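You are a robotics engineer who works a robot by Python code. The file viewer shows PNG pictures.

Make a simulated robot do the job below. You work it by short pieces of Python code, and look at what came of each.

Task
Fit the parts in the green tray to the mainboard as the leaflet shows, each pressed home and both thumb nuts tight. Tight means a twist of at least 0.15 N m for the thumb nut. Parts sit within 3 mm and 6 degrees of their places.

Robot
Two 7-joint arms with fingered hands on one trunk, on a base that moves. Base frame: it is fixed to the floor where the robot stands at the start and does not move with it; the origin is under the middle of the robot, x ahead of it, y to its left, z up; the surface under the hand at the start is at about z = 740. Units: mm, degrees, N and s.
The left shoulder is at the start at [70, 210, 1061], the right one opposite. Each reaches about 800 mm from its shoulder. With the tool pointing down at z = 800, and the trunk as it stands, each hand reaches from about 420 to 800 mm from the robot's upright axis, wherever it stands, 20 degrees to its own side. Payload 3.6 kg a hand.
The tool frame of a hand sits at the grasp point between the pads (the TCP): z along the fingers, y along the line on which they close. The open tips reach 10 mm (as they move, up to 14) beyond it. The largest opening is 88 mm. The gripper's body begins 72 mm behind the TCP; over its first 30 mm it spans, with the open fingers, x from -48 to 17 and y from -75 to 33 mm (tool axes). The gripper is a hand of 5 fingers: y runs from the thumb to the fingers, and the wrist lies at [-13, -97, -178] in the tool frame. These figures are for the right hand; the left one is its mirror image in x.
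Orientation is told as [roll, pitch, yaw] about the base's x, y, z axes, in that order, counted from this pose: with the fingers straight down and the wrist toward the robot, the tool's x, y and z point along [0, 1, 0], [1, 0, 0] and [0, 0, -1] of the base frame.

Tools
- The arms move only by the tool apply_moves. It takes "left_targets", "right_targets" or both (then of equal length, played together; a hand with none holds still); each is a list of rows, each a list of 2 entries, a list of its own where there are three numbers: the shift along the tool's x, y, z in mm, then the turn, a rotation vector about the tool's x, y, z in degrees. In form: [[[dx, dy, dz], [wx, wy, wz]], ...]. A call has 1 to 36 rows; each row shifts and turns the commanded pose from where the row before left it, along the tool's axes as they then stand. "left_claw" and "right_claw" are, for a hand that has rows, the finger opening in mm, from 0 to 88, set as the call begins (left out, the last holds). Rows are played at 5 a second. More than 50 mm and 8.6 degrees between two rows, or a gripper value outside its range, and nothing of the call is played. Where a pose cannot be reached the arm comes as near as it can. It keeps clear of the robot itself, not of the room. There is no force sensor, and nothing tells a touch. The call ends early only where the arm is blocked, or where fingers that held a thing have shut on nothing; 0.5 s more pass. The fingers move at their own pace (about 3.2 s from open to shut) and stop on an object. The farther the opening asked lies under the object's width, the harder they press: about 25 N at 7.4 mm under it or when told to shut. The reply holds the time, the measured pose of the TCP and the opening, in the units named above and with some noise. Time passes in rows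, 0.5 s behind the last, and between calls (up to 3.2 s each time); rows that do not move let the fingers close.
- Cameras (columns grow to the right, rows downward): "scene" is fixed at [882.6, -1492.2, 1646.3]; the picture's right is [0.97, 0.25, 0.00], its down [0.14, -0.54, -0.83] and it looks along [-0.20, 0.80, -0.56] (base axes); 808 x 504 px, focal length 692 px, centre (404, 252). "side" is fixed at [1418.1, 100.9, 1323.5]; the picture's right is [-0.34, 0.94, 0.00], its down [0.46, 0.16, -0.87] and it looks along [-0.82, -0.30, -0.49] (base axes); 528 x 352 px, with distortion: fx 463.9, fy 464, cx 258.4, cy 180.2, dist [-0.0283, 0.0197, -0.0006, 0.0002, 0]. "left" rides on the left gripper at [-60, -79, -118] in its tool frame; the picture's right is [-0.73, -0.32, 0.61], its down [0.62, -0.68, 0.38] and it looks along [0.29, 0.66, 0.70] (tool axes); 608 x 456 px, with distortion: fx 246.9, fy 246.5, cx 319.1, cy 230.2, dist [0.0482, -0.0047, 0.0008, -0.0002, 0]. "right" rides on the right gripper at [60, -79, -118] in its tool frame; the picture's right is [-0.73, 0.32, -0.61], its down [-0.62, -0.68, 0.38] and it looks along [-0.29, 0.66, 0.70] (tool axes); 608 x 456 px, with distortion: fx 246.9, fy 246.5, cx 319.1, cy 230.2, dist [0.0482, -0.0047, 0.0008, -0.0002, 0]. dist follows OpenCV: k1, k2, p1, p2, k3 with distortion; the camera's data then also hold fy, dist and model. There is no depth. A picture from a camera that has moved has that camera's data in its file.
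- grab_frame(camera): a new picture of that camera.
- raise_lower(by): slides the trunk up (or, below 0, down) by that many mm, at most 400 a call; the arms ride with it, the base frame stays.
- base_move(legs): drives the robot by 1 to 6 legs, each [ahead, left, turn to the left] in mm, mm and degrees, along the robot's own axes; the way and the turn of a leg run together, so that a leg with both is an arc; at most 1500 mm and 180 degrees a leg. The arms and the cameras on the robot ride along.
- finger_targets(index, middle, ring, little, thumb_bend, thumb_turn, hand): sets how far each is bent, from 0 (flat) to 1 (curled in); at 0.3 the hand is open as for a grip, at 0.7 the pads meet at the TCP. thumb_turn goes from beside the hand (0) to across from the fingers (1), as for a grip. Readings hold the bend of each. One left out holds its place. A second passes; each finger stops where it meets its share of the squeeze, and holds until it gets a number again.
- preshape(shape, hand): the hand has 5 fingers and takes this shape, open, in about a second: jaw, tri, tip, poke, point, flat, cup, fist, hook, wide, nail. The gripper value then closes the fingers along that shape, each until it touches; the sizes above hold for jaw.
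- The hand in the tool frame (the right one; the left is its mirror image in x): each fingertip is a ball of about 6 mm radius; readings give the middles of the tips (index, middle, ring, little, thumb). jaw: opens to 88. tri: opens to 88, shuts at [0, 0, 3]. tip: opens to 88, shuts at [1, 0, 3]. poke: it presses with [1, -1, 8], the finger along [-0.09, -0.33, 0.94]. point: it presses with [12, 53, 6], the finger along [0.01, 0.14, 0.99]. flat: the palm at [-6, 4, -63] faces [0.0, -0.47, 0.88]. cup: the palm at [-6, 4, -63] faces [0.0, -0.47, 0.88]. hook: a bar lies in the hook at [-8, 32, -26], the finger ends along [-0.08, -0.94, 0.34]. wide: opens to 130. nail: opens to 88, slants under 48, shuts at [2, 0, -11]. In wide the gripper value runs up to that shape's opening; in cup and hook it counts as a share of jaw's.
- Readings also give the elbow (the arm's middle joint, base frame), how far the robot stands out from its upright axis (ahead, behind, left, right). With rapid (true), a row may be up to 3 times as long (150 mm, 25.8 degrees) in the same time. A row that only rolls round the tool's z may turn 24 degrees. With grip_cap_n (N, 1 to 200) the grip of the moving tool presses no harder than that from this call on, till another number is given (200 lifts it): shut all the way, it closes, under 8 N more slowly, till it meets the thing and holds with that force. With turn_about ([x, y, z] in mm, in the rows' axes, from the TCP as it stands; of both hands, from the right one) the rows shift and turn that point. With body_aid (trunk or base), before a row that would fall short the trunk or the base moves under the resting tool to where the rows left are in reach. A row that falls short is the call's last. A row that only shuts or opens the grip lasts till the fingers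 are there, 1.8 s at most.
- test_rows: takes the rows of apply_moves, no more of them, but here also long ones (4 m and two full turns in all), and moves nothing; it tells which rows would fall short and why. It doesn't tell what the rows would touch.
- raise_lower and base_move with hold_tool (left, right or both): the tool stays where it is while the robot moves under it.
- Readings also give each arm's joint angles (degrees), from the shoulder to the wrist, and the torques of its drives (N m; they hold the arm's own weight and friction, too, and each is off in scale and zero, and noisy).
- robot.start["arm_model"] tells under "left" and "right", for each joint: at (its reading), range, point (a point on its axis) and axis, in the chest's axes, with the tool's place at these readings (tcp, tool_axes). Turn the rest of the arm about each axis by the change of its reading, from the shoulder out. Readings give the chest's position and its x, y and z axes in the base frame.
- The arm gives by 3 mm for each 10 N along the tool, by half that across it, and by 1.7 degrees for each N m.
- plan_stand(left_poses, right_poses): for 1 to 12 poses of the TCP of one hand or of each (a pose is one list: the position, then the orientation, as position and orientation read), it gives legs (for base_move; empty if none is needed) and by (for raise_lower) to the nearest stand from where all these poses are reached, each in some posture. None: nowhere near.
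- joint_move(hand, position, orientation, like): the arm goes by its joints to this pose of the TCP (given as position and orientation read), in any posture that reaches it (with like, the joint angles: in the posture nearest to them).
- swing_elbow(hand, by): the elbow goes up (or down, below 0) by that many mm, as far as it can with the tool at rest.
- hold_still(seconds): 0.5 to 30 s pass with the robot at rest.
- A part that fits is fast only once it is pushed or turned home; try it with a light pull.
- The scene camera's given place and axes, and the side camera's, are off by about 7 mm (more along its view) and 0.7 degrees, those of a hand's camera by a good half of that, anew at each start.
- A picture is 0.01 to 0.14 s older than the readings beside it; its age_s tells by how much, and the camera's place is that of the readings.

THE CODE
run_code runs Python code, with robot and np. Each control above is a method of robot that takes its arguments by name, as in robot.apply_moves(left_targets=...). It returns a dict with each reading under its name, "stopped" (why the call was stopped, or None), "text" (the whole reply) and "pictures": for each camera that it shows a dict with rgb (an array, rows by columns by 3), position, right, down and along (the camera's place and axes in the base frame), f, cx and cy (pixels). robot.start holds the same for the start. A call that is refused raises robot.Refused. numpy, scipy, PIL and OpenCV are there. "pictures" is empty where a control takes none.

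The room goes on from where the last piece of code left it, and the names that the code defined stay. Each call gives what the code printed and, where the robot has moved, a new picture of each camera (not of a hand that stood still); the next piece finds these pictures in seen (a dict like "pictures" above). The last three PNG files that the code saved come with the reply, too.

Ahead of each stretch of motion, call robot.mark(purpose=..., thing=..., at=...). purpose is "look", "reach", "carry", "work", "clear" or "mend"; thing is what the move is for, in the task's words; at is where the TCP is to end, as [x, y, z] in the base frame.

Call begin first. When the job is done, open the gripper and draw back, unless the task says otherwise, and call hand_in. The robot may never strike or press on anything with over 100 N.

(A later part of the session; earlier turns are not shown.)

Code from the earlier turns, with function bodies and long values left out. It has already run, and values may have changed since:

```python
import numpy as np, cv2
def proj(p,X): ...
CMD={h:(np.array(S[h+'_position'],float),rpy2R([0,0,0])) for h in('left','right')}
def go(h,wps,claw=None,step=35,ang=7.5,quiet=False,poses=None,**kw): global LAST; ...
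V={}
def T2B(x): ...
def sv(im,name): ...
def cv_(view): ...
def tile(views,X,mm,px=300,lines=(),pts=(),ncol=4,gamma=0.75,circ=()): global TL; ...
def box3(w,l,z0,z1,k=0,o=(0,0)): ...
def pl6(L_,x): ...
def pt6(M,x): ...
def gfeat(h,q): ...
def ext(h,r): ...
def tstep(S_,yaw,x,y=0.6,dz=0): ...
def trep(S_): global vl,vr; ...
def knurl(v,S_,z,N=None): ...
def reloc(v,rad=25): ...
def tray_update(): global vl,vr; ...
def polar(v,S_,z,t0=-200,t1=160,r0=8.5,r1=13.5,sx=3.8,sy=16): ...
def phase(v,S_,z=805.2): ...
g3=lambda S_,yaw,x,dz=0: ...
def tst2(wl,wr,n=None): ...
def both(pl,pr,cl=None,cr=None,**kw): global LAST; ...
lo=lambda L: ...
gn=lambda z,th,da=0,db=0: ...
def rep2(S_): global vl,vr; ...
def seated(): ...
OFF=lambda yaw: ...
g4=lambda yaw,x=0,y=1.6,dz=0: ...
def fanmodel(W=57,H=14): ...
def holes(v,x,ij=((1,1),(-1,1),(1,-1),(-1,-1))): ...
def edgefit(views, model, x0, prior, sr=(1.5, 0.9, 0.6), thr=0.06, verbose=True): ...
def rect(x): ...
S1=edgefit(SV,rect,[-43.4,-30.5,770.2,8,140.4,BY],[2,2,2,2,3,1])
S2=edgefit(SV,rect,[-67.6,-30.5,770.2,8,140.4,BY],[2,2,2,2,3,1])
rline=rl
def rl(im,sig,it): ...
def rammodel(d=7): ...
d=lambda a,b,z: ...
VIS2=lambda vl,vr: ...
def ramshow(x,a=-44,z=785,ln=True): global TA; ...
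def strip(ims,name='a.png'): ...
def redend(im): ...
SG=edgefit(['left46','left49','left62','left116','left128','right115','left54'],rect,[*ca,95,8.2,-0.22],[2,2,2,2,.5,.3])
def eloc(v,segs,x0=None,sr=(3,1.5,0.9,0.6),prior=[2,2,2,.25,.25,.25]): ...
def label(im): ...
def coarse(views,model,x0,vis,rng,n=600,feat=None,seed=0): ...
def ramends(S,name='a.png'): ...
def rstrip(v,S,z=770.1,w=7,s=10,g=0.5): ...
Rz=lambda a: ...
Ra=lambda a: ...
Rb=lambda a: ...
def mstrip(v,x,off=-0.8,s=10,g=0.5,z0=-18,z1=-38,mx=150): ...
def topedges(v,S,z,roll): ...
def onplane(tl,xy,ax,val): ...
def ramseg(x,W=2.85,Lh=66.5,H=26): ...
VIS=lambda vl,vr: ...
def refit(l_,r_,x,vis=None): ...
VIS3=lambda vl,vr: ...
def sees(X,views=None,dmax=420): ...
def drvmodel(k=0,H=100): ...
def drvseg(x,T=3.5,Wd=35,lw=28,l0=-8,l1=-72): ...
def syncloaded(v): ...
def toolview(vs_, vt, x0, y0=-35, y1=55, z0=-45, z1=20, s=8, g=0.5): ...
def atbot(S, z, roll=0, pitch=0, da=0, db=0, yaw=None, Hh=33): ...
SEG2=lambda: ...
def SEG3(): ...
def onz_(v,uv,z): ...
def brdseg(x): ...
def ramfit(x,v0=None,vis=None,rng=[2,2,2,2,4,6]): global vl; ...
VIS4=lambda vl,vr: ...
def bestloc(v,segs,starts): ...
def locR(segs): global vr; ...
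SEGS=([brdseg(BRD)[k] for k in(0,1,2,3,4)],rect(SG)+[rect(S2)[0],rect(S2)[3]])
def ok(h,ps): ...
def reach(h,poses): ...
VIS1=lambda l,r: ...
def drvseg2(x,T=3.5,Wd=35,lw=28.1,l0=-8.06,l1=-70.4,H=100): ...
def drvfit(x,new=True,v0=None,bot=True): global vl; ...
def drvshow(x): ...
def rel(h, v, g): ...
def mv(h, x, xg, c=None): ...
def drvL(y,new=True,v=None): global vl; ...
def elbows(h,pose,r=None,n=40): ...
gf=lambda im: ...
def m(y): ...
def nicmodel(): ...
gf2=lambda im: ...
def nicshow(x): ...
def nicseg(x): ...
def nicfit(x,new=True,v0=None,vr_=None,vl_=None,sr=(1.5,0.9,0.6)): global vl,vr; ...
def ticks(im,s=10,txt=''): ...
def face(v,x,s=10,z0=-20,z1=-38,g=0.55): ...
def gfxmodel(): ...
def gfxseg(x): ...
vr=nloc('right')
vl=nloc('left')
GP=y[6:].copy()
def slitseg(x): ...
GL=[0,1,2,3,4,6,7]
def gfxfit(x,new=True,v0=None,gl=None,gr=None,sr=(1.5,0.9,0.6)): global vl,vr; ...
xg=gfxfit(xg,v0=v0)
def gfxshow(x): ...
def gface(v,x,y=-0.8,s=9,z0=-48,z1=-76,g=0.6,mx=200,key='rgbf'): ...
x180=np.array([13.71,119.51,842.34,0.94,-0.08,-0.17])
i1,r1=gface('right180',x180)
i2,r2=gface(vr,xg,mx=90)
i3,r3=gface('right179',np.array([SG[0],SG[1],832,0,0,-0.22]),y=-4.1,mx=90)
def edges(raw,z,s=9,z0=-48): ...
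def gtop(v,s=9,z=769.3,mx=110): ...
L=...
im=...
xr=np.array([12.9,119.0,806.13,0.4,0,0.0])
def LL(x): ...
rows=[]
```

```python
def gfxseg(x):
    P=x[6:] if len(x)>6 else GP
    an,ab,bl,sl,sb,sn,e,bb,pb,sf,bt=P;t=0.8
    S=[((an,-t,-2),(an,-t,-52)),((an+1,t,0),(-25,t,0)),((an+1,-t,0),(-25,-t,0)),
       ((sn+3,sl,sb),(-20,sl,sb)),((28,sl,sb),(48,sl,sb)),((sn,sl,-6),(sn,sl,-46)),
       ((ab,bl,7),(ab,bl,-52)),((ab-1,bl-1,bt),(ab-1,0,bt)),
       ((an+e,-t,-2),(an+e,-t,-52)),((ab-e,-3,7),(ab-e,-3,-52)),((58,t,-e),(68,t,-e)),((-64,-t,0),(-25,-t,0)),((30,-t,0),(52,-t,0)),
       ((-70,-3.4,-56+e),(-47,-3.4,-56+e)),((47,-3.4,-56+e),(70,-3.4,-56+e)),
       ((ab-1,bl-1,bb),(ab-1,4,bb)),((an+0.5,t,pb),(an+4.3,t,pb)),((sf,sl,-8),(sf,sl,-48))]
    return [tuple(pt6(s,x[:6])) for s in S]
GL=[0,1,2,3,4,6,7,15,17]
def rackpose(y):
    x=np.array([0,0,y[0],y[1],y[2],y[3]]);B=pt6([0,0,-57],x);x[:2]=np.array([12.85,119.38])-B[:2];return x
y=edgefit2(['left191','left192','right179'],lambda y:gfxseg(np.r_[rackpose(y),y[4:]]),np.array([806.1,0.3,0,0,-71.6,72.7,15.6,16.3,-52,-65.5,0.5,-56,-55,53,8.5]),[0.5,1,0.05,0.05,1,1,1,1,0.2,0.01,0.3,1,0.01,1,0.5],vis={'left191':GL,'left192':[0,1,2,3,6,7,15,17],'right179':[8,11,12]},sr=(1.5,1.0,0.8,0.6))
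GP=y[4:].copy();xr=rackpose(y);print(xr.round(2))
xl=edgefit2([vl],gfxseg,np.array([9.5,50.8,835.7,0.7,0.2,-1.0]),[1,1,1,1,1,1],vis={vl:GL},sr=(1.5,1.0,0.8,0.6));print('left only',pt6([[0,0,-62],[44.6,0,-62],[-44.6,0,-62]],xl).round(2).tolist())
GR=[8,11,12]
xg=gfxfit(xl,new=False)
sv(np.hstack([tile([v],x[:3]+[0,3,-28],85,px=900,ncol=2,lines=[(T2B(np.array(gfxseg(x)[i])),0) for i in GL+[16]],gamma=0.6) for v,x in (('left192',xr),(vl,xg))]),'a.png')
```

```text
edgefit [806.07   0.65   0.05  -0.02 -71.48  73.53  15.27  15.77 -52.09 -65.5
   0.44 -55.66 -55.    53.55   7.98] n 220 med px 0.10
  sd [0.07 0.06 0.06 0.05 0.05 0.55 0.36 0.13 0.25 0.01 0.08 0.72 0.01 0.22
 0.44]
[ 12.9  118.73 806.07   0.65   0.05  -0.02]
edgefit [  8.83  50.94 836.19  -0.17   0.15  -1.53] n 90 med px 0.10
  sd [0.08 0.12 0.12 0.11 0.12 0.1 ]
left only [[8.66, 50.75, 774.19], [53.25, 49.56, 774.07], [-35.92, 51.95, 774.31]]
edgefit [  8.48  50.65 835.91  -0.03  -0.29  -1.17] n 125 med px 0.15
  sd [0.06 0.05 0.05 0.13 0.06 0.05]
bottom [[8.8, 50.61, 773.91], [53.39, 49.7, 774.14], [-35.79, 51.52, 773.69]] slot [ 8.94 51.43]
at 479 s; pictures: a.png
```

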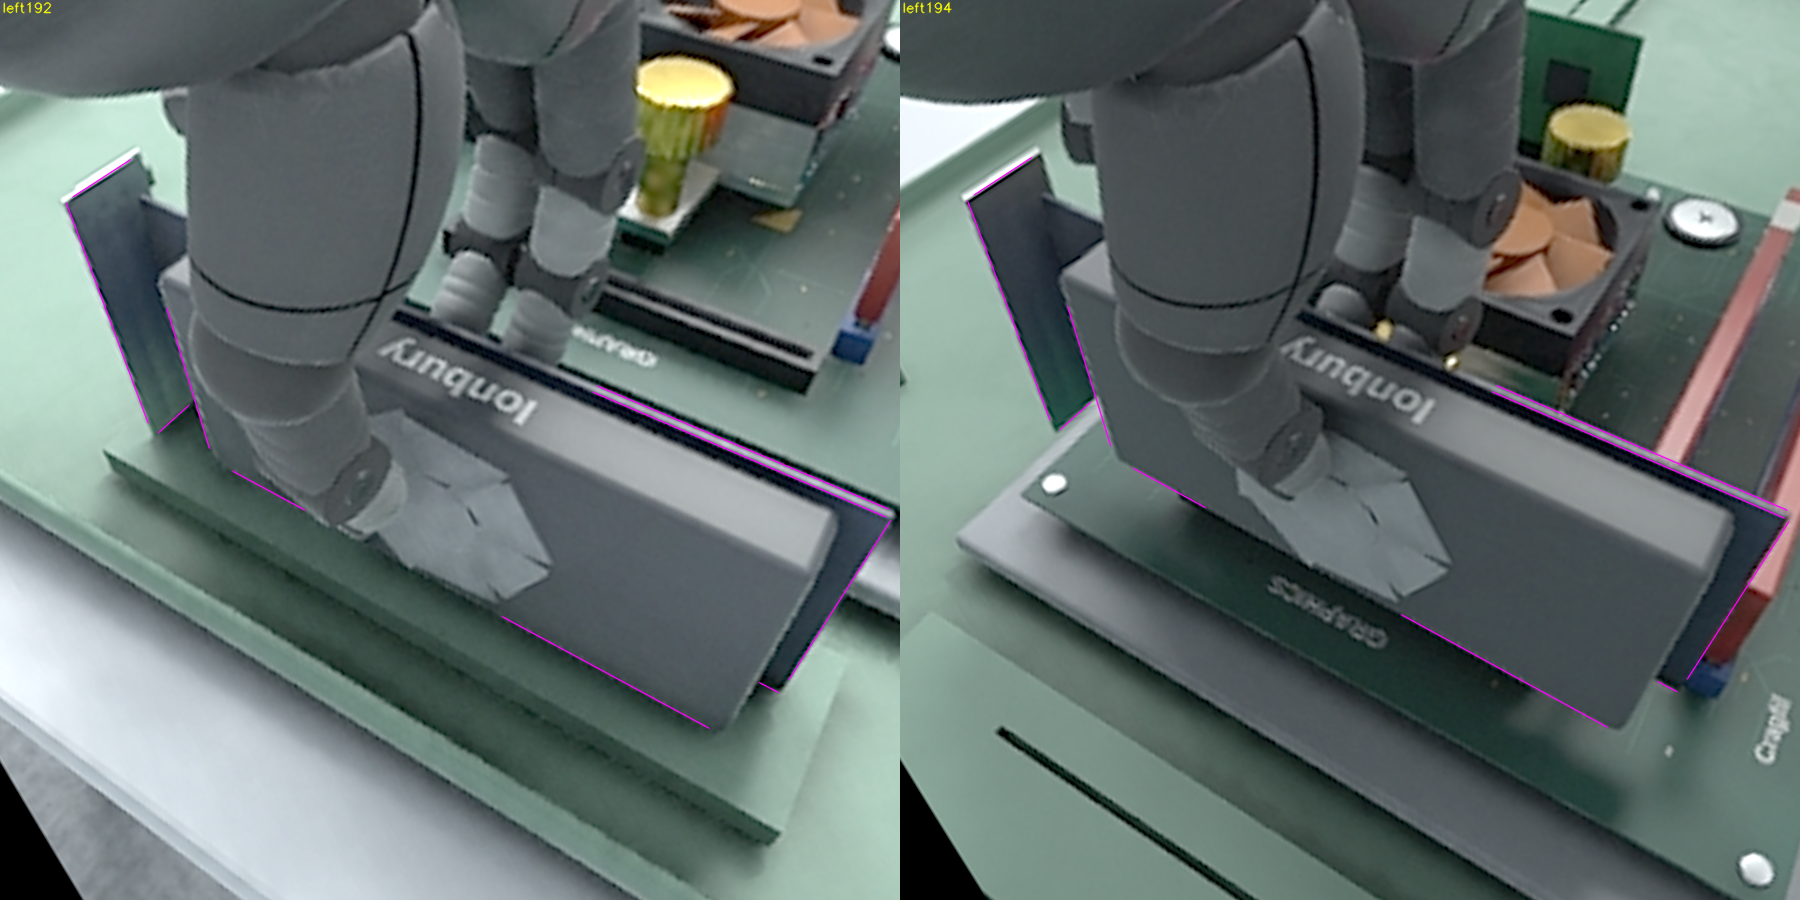

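```python
xg=(xg+xl)/2;GC=0.5
g=mv('left',xg,atbot(SG,832.3,da=-GC,Hh=62));v0=vl
r=go('left',None,poses=[(g[0]+d(0,0,2),g[1]),g]);print(ext('left',r))
xg=gfxfit(xg,v0=v0)
xl=edgefit2([vl],gfxseg,xg,[1,1,1,1,1,1],vis={vl:GL},sr=(1.0,0.8,0.6));print('left only',pt6([[GC,0,-62],[44.6,0,-62],[-44.6,0,-62]],xl).round(2).tolist())
gfxshow(xg)
```

```text
t 479.4 stopped None
left pos [591.7, 87.7, 823.4] ori [-0.2, -3.9, -107.9] gap 10.2 | cmd [591.   87.1 822.8] [  -0.1   -3.8 -107.7]
   q [98.6, 65.8, -112.3, 104.6, 129.0, -53.9, -68.9] tau [12.0, -2.0, 6.57, -0.01, 0.63, 0.28, -0.1]
   tips [[-8.4, 9.9, 3.0], [7.9, 11.4, 3.0], [20.8, -4.0, -55.2], [30.9, -4.7, -59.0], [1.0, -13.4, 3.3]]
[ 1.26  2.3  -1.11  0.02 -0.01  0.03]
right182 pnp n 14 rms px 0.08 | tool [  35.63 -128.63  848.79] cmd- [-1.38  2.13 -1.18]
left195 pnp n 12 rms px 0.08 | tool [  8.51  57.68 822.83] cmd- [ 0.67 -1.03  0.01]
pred [  8.18  50.62 832.08  -0.2    0.03  -0.39] bottom [  8.65  50.4  770.08]
edgefit [  7.96  50.49 831.95  -0.05  -0.22  -0.24] n 123 med px 0.13
  sd [0.07 0.05 0.05 0.1  0.06 0.05]
bottom [[8.7, 50.44, 769.95], [53.3, 50.25, 770.12], [-35.9, 50.62, 769.78]] slot [ 8.94 51.43]
edgefit [  8.34  50.85 832.27  -0.31   0.29  -0.62] n 92 med px 0.09
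  sd [0.08 0.12 0.12 0.11 0.12 0.1 ]
left only [[8.53, 50.51, 770.27], [52.63, 50.03, 770.04], [-36.57, 51.0, 770.49]]
at 479 s; pictures: scene, left, side, a.png, b.png
```

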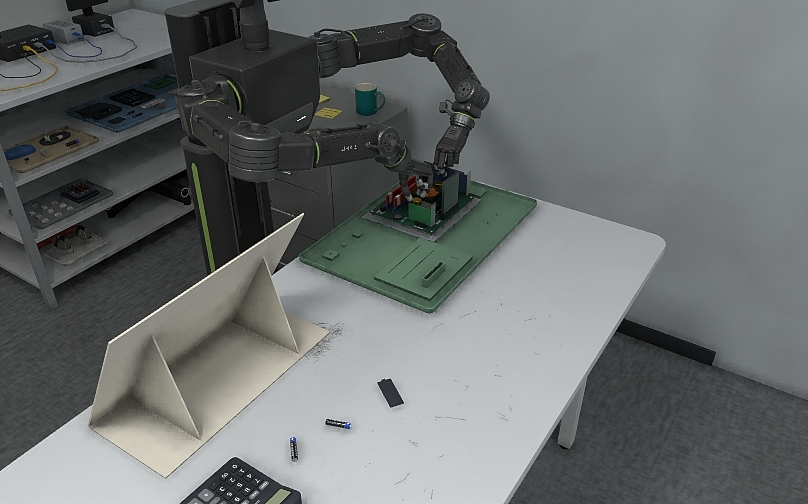

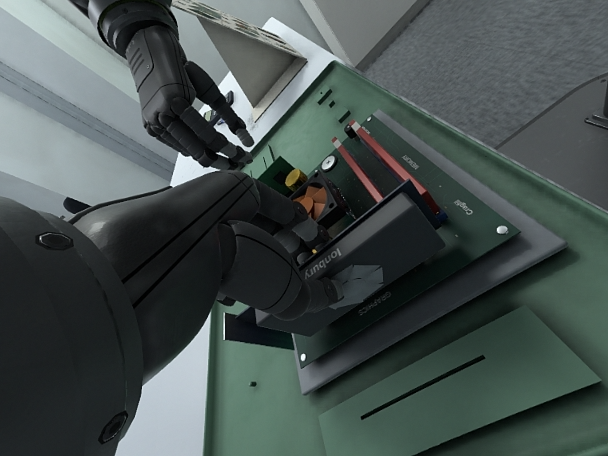

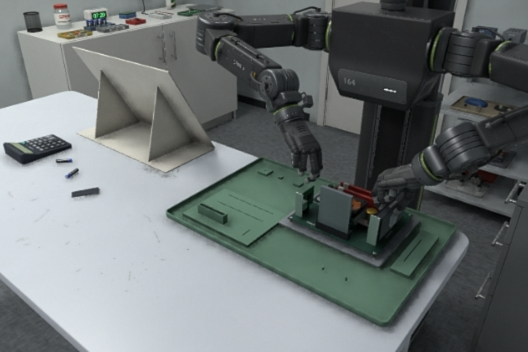

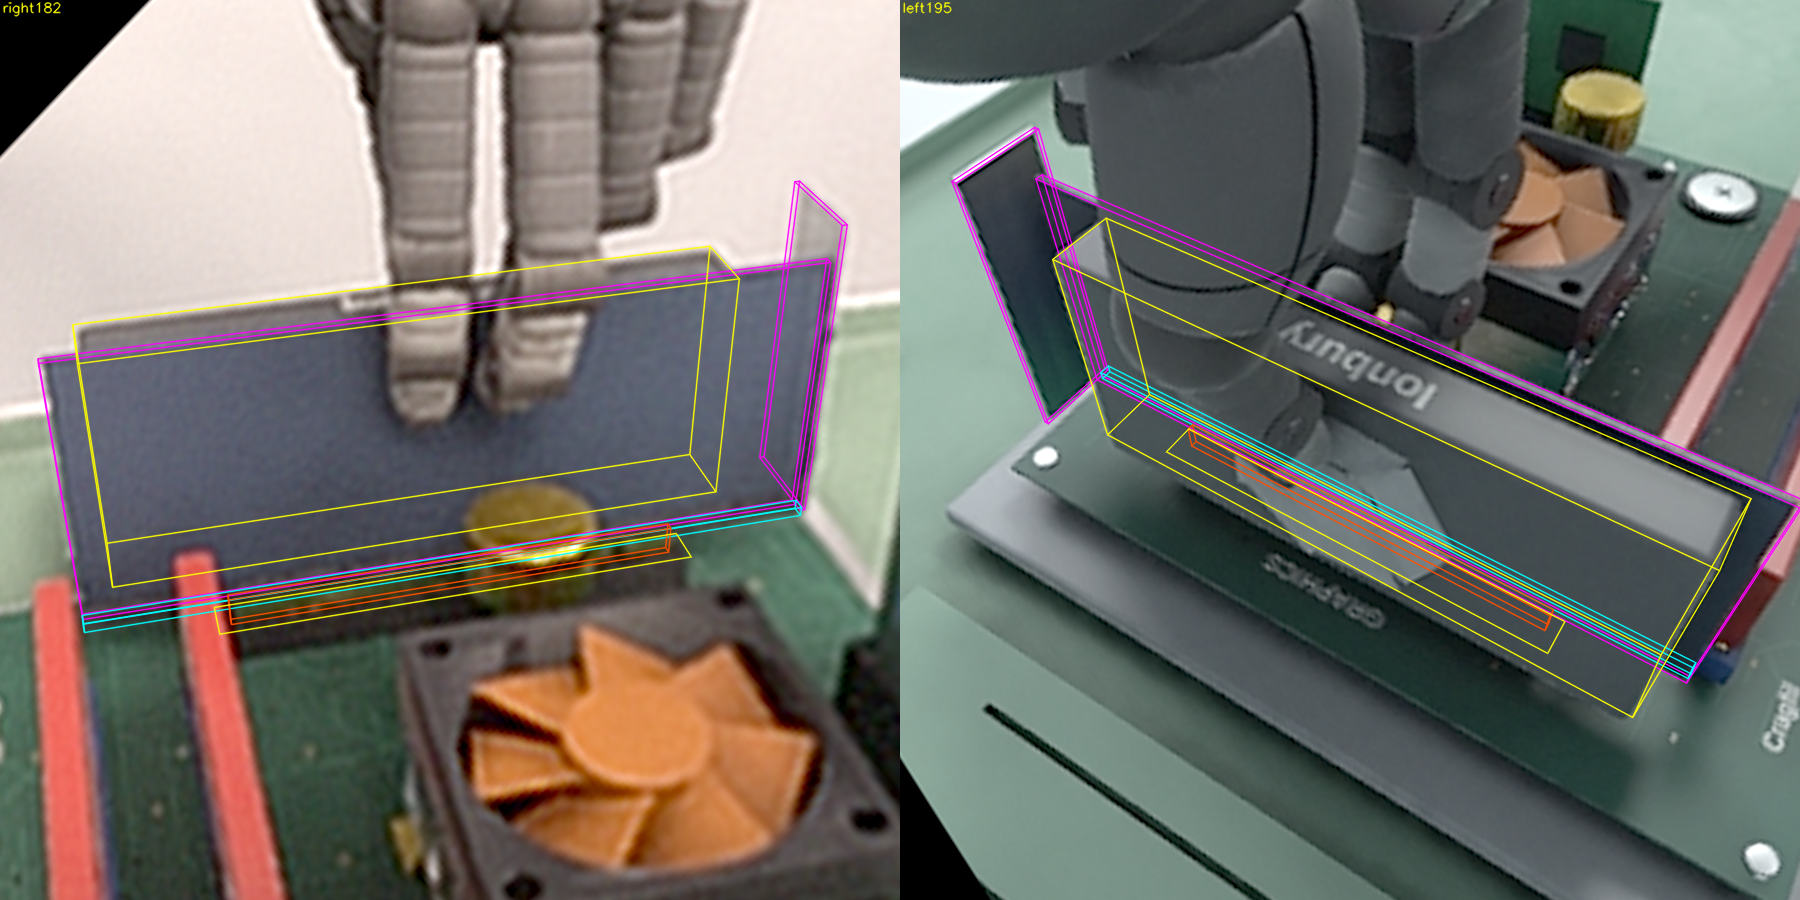

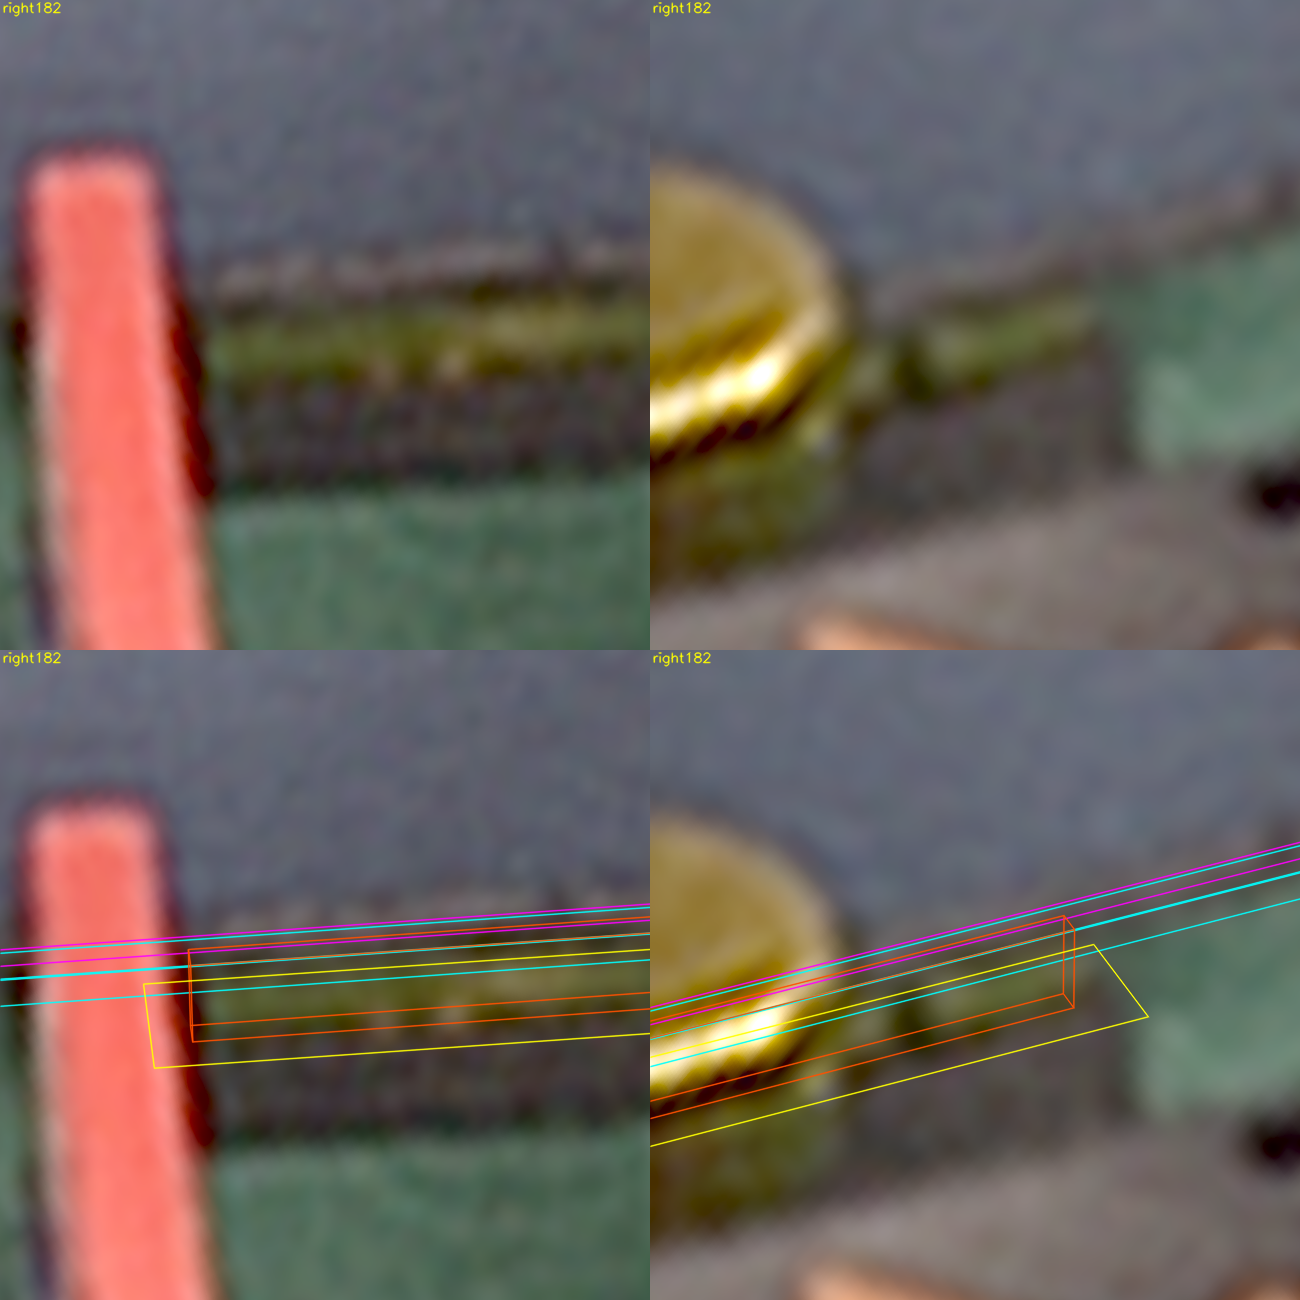

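```python
p,R=CMD['left'];v0=vl
r=go('left',None,poses=[(p+d(0,0.9,-0.3),R),(p+d(0,0.9,-2.5),R),(p+d(0,0.9,-5),R)]);print(ext('left',r))
xg=gfxfit(xg,v0=v0)
gfxshow(xg)
```

```text
t 480.3 stopped None
left pos [592.3, 89.4, 819.3] ori [-0.2, -3.9, -107.9] gap 9.6 | cmd [591.3  88.  817.8] [  -0.1   -3.8 -107.7]
   q [98.0, 65.9, -112.3, 104.4, 128.9, -53.6, -69.5] tau [11.81, -2.25, 6.33, -0.08, 0.72, 0.34, -0.12]
   tips [[-6.9, 9.6, 4.3], [7.1, 9.6, 3.3], [20.8, -4.0, -55.2], [30.9, -4.7, -59.0], [-0.6, -13.8, 2.8]]
[ 0.94  2.99 -0.37  0.03 -0.01  0.05]
right183 pnp n 15 rms px 0.08 | tool [  35.66 -128.66  848.82] cmd- [-1.41  2.16 -1.2 ]
left196 pnp n 12 rms px 0.12 | tool [  8.51  59.18 819.05] cmd- [ 0.67 -1.63 -1.22]
pred [  7.95  51.97 828.15   0.07  -0.34  -0.23] bottom [  8.81  52.04 766.16]
edgefit [  7.67  51.63 827.7    0.59  -0.93   0.22] n 119 med px 0.20
  sd [0.08 0.06 0.06 0.1  0.07 0.05]
bottom [[9.17, 52.28, 765.72], [53.76, 52.45, 766.44], [-35.42, 52.11, 764.99]] slot [ 8.94 51.43]
at 480 s; pictures: scene, left, side, a.png, b.png
```

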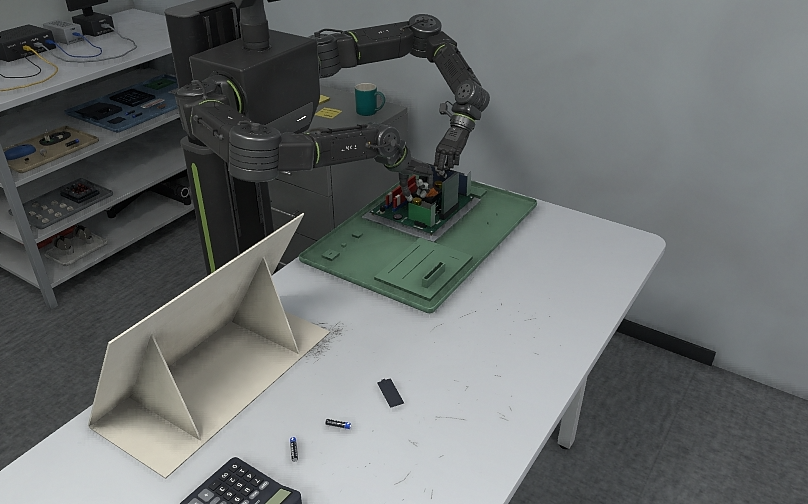

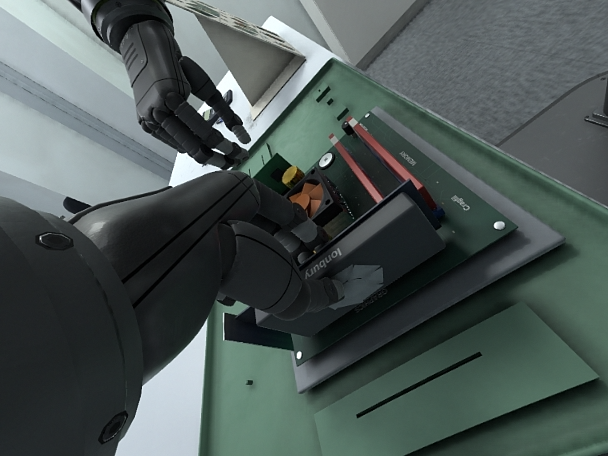

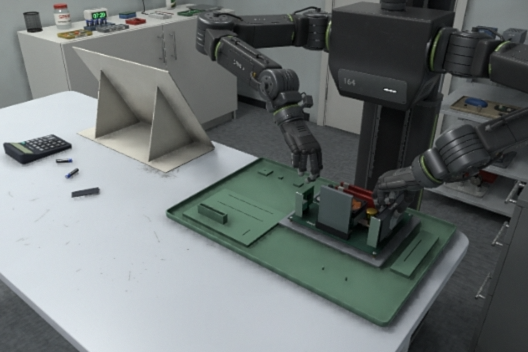

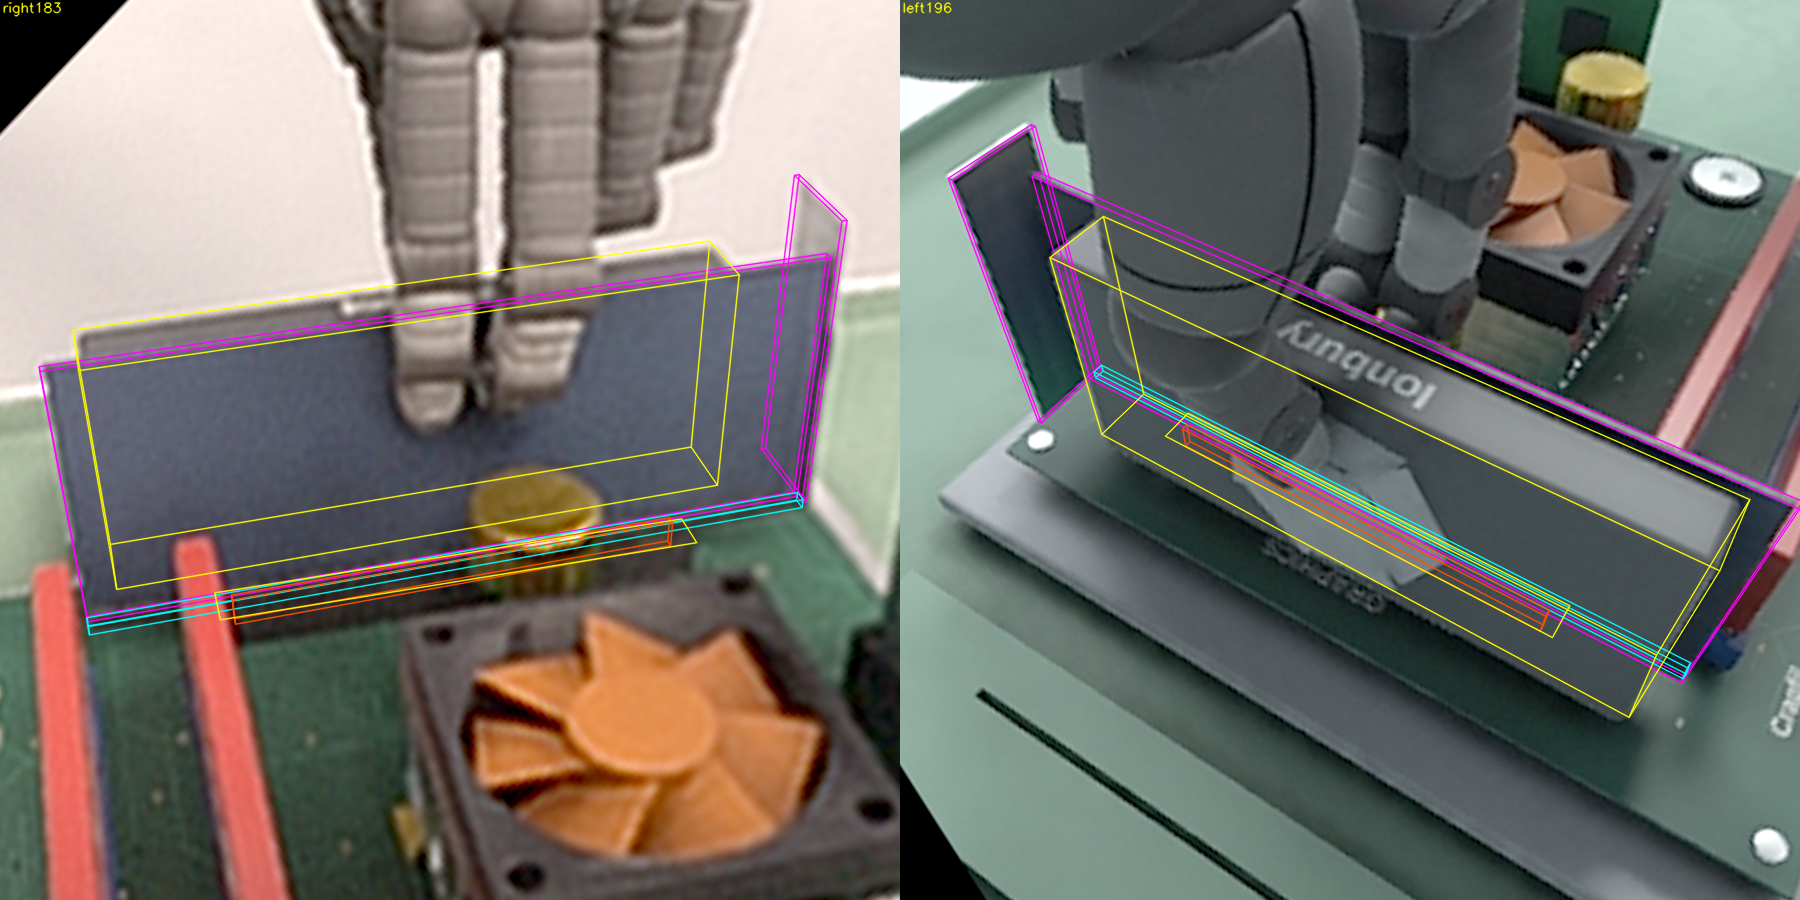

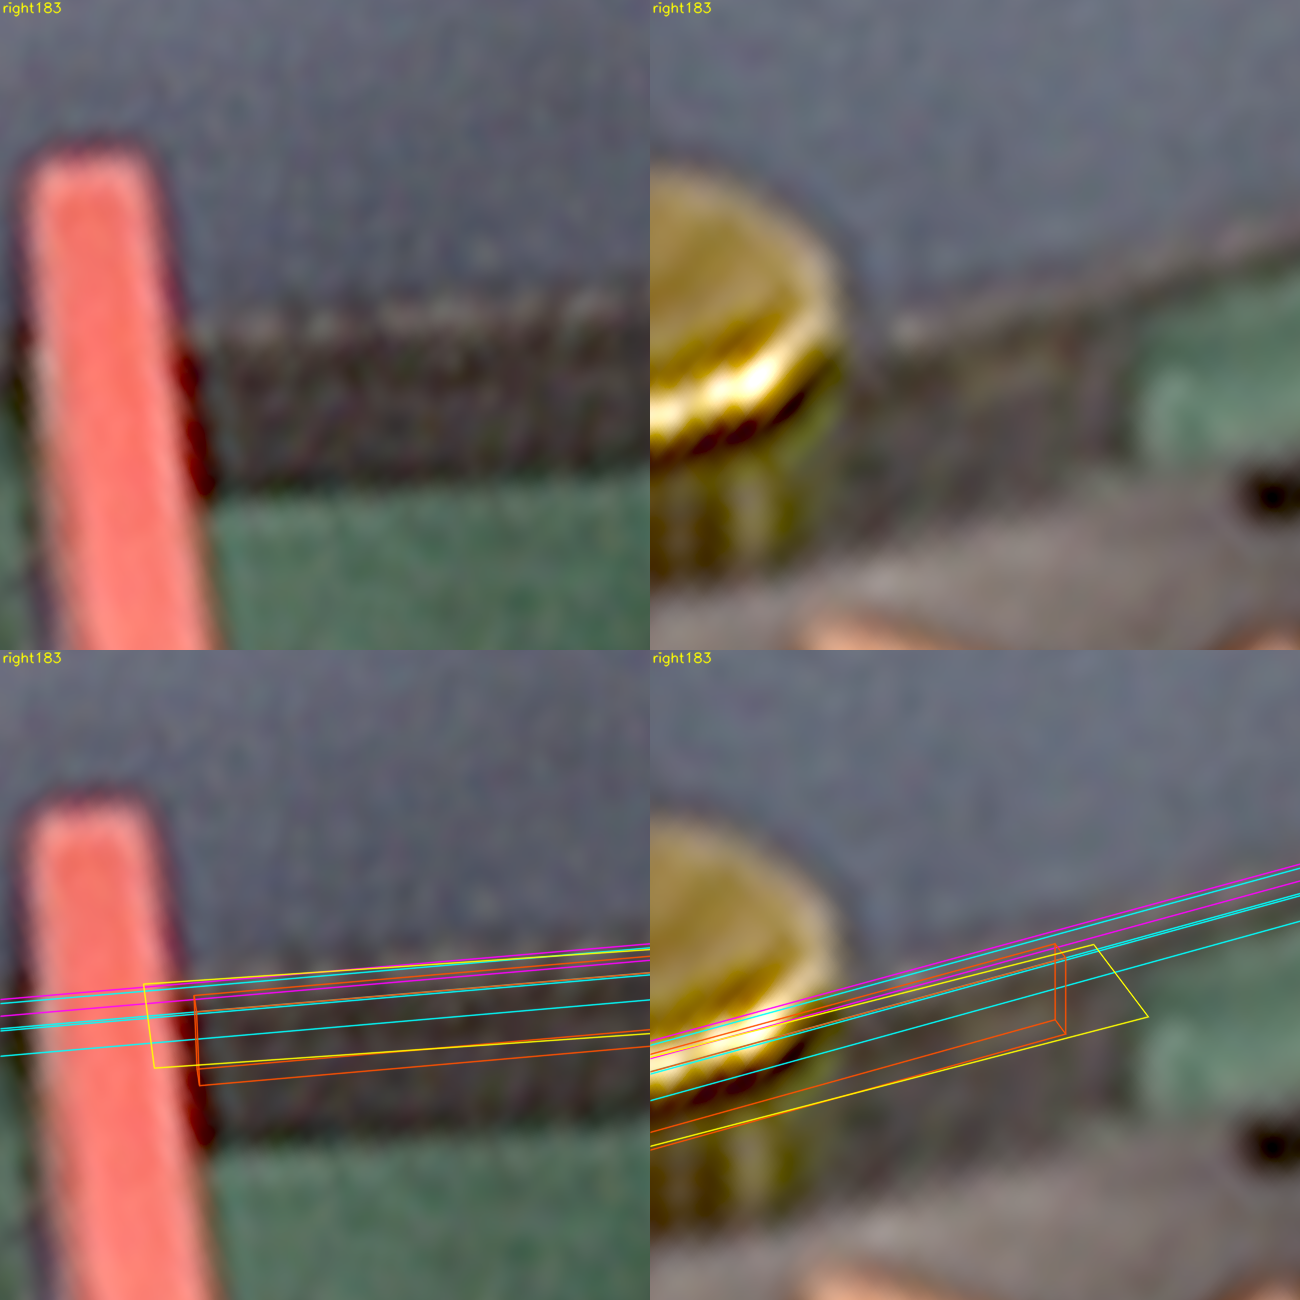

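```python
p,R=CMD['left'];v0=vl
robot.mark(purpose='work',thing='graphics card',at=list(map(float,T2B([8.8,58.6,816]))))
ps=[(p+d(0.2,-0.3,-3),R),(p+d(0.4,-0.5,-7),R),(p+d(0.4,-0.5,-10.5),R)]
ok('left',ps)
r=go('left',None,poses=ps,grip_cap_n=20);print(ext('left',r))
xg=gfxfit(np.array([8.4,51.3,826.4,0.3,-0.3,-0.2]),sr=(2,1.3,0.9,0.6))
gfxshow(xg)
```

```text
t 481.2 stopped None
left pos [589.5, 88.5, 814.9] ori [0.0, -3.9, -108.2] gap 10.5 | cmd [591.5  87.4 807.3] [  -0.1   -3.8 -107.7]
   q [97.0, 65.5, -112.1, 104.0, 128.8, -53.2, -70.1] tau [5.39, -3.02, 2.65, -0.96, -1.4, 1.01, -0.26]
   tips [[-5.5, 9.2, 2.8], [12.8, 9.0, 1.9], [20.8, -4.0, -55.2], [30.9, -4.7, -59.0], [2.0, -13.7, 2.2]]
[-4.4   5.07 17.39  0.01 -0.   -0.13]
right184 pnp n 11 rms px 0.09 | tool [  34.17 -128.78  849.16] cmd- [ 0.08  2.28 -1.55]
left197 pnp n 14 rms px 0.14 | tool [  6.71  57.49 814.56] cmd- [ 2.87 -0.44 -7.22]
edgefit [  8.1   51.02 825.78   0.7    0.07  -0.31] n 119 med px 0.12
  sd [0.06 0.05 0.05 0.08 0.06 0.04]
bottom [[8.53, 51.78, 763.78], [53.13, 51.54, 763.73], [-36.07, 52.02, 763.83]] slot [ 8.94 51.43]
at 481 s; pictures: scene, left, side, a.png, b.png
```

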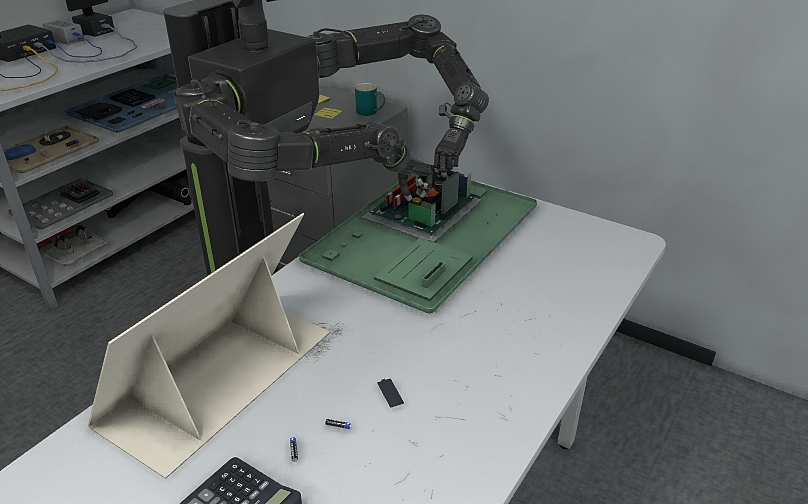

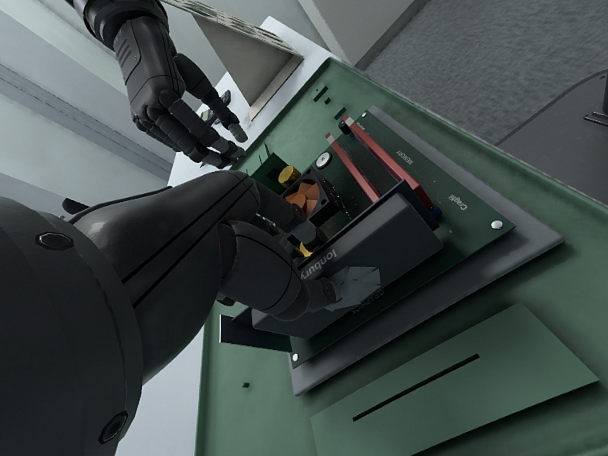

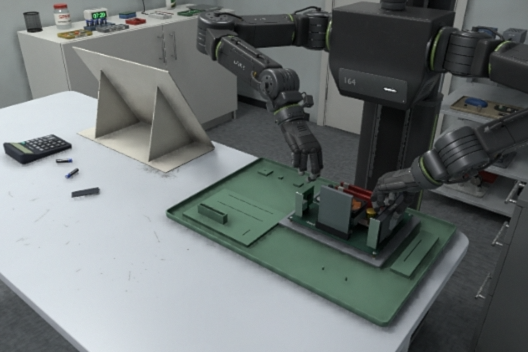

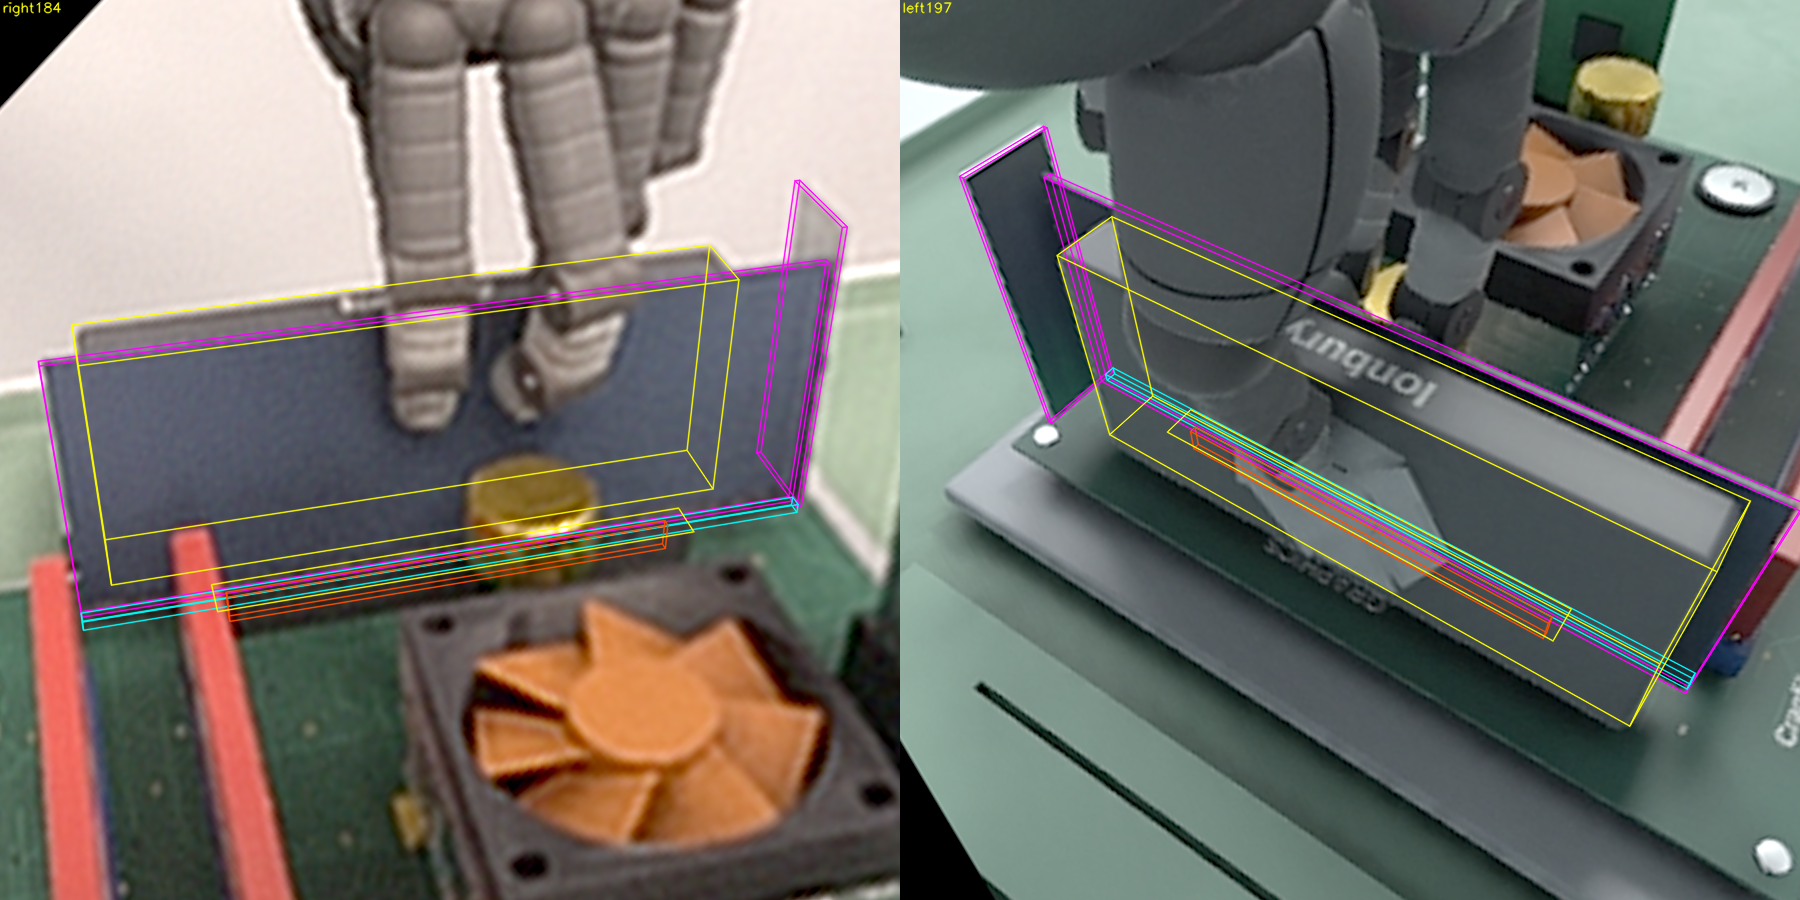

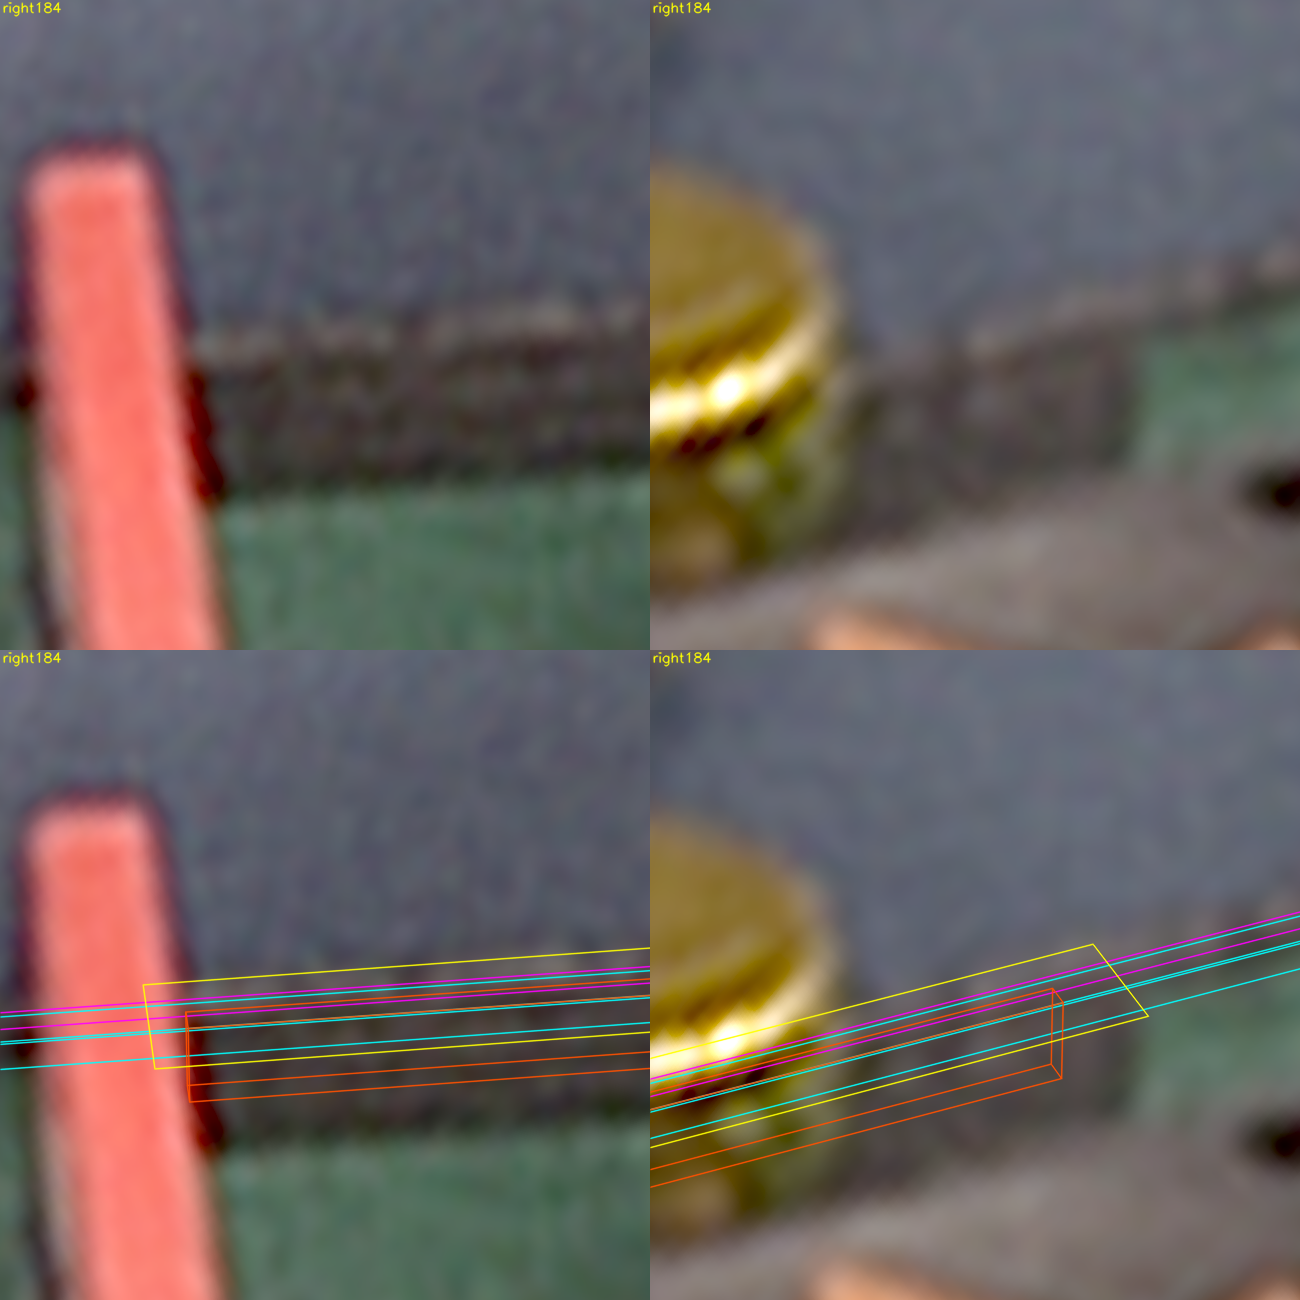

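```python
p,R=CMD['left']
r=go('left',None,poses=[(p+d(0,0.2,-2.5),R),(p+d(0,0.3,-5),R)]);print(ext('left',r))
xg=gfxfit(xg)
zc=CMD['left'][0][2];zm=r['left_position'][2];print(zc,zm)
if xg[2]>825:
    p,R=CMD['left'];zt=zm+5.3-zc
    r=go('left',None,poses=[(p+d(-0.5,0,zt*0.42),R),(p+d(-1.2,0,zt*0.8),R),(p+d(-1.5,0,zt),R)]);print(ext('left',r))
    xg=gfxfit(xg)
gfxshow(xg)
```

```text
t 482.0 stopped None
left pos [589.9, 89.2, 813.4] ori [0.2, -3.8, -107.9] gap 10.5 | cmd [591.6  87.7 802.3] [  -0.1   -3.8 -107.7]
   q [96.7, 65.5, -111.9, 103.7, 128.8, -53.0, -70.2] tau [0.31, -3.36, -0.19, -0.39, -2.01, 0.25, -0.3]
   tips [[-5.5, 9.2, 2.8], [9.6, 9.4, 2.1], [20.8, -4.0, -55.2], [30.9, -4.7, -59.0], [1.3, -13.3, 2.0]]
[-2.15  5.58 26.01  0.01 -0.01 -0.06]
right185 pnp n 13 rms px 0.07 | tool [  34.17 -128.91  848.97] cmd- [ 0.08  2.41 -1.35]
left198 pnp n 12 rms px 0.18 | tool [  7.86  58.09 813.67] cmd- [  1.72  -0.74 -11.33]
edgefit [  8.12  51.12 825.76   0.86   0.03  -0.18] n 118 med px 0.11
  sd [0.06 0.05 0.05 0.09 0.06 0.05]
bottom [[8.59, 52.05, 763.77], [53.19, 51.91, 763.74], [-36.01, 52.19, 763.79]] slot [ 8.94 51.43]
802.3378114415603 813.4
t 482.8 stopped None
left pos [590.4, 88.5, 817.3] ori [-0.3, -3.8, -108.0] gap 9.4 | cmd [590.2  88.1 818.7] [  -0.1   -3.8 -107.7]
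   q [97.2, 66.0, -111.4, 104.7, 128.3, -53.7, -69.0] tau [15.38, -1.38, 7.98, 0.24, 1.26, 0.46, -0.04]
   tips [[-5.9, 10.3, 2.6], [9.1, 9.3, 2.8], [20.8, -4.0, -55.2], [30.9, -4.7, -59.0], [1.3, -13.3, 2.0]]
[ 1.6   1.9  -7.39  0.03 -0.    0.02]
right186 pnp n 14 rms px 0.06 | tool [  36.24 -128.35  848.21] cmd- [-1.99  1.85 -0.59]
left199 pnp n 14 rms px 0.14 | tool [  7.8   58.39 816.69] cmd- [ 0.28 -1.04  2.01]
edgefit [  8.18  50.99 825.88   0.97   0.06  -0.22] n 118 med px 0.11
  sd [0.05 0.05 0.04 0.09 0.05 0.05]
bottom [[8.62, 52.04, 763.89], [53.22, 51.87, 763.84], [-35.98, 52.21, 763.94]] slot [ 8.94 51.43]
at 483 s; pictures: scene, side, a.png, b.png
```

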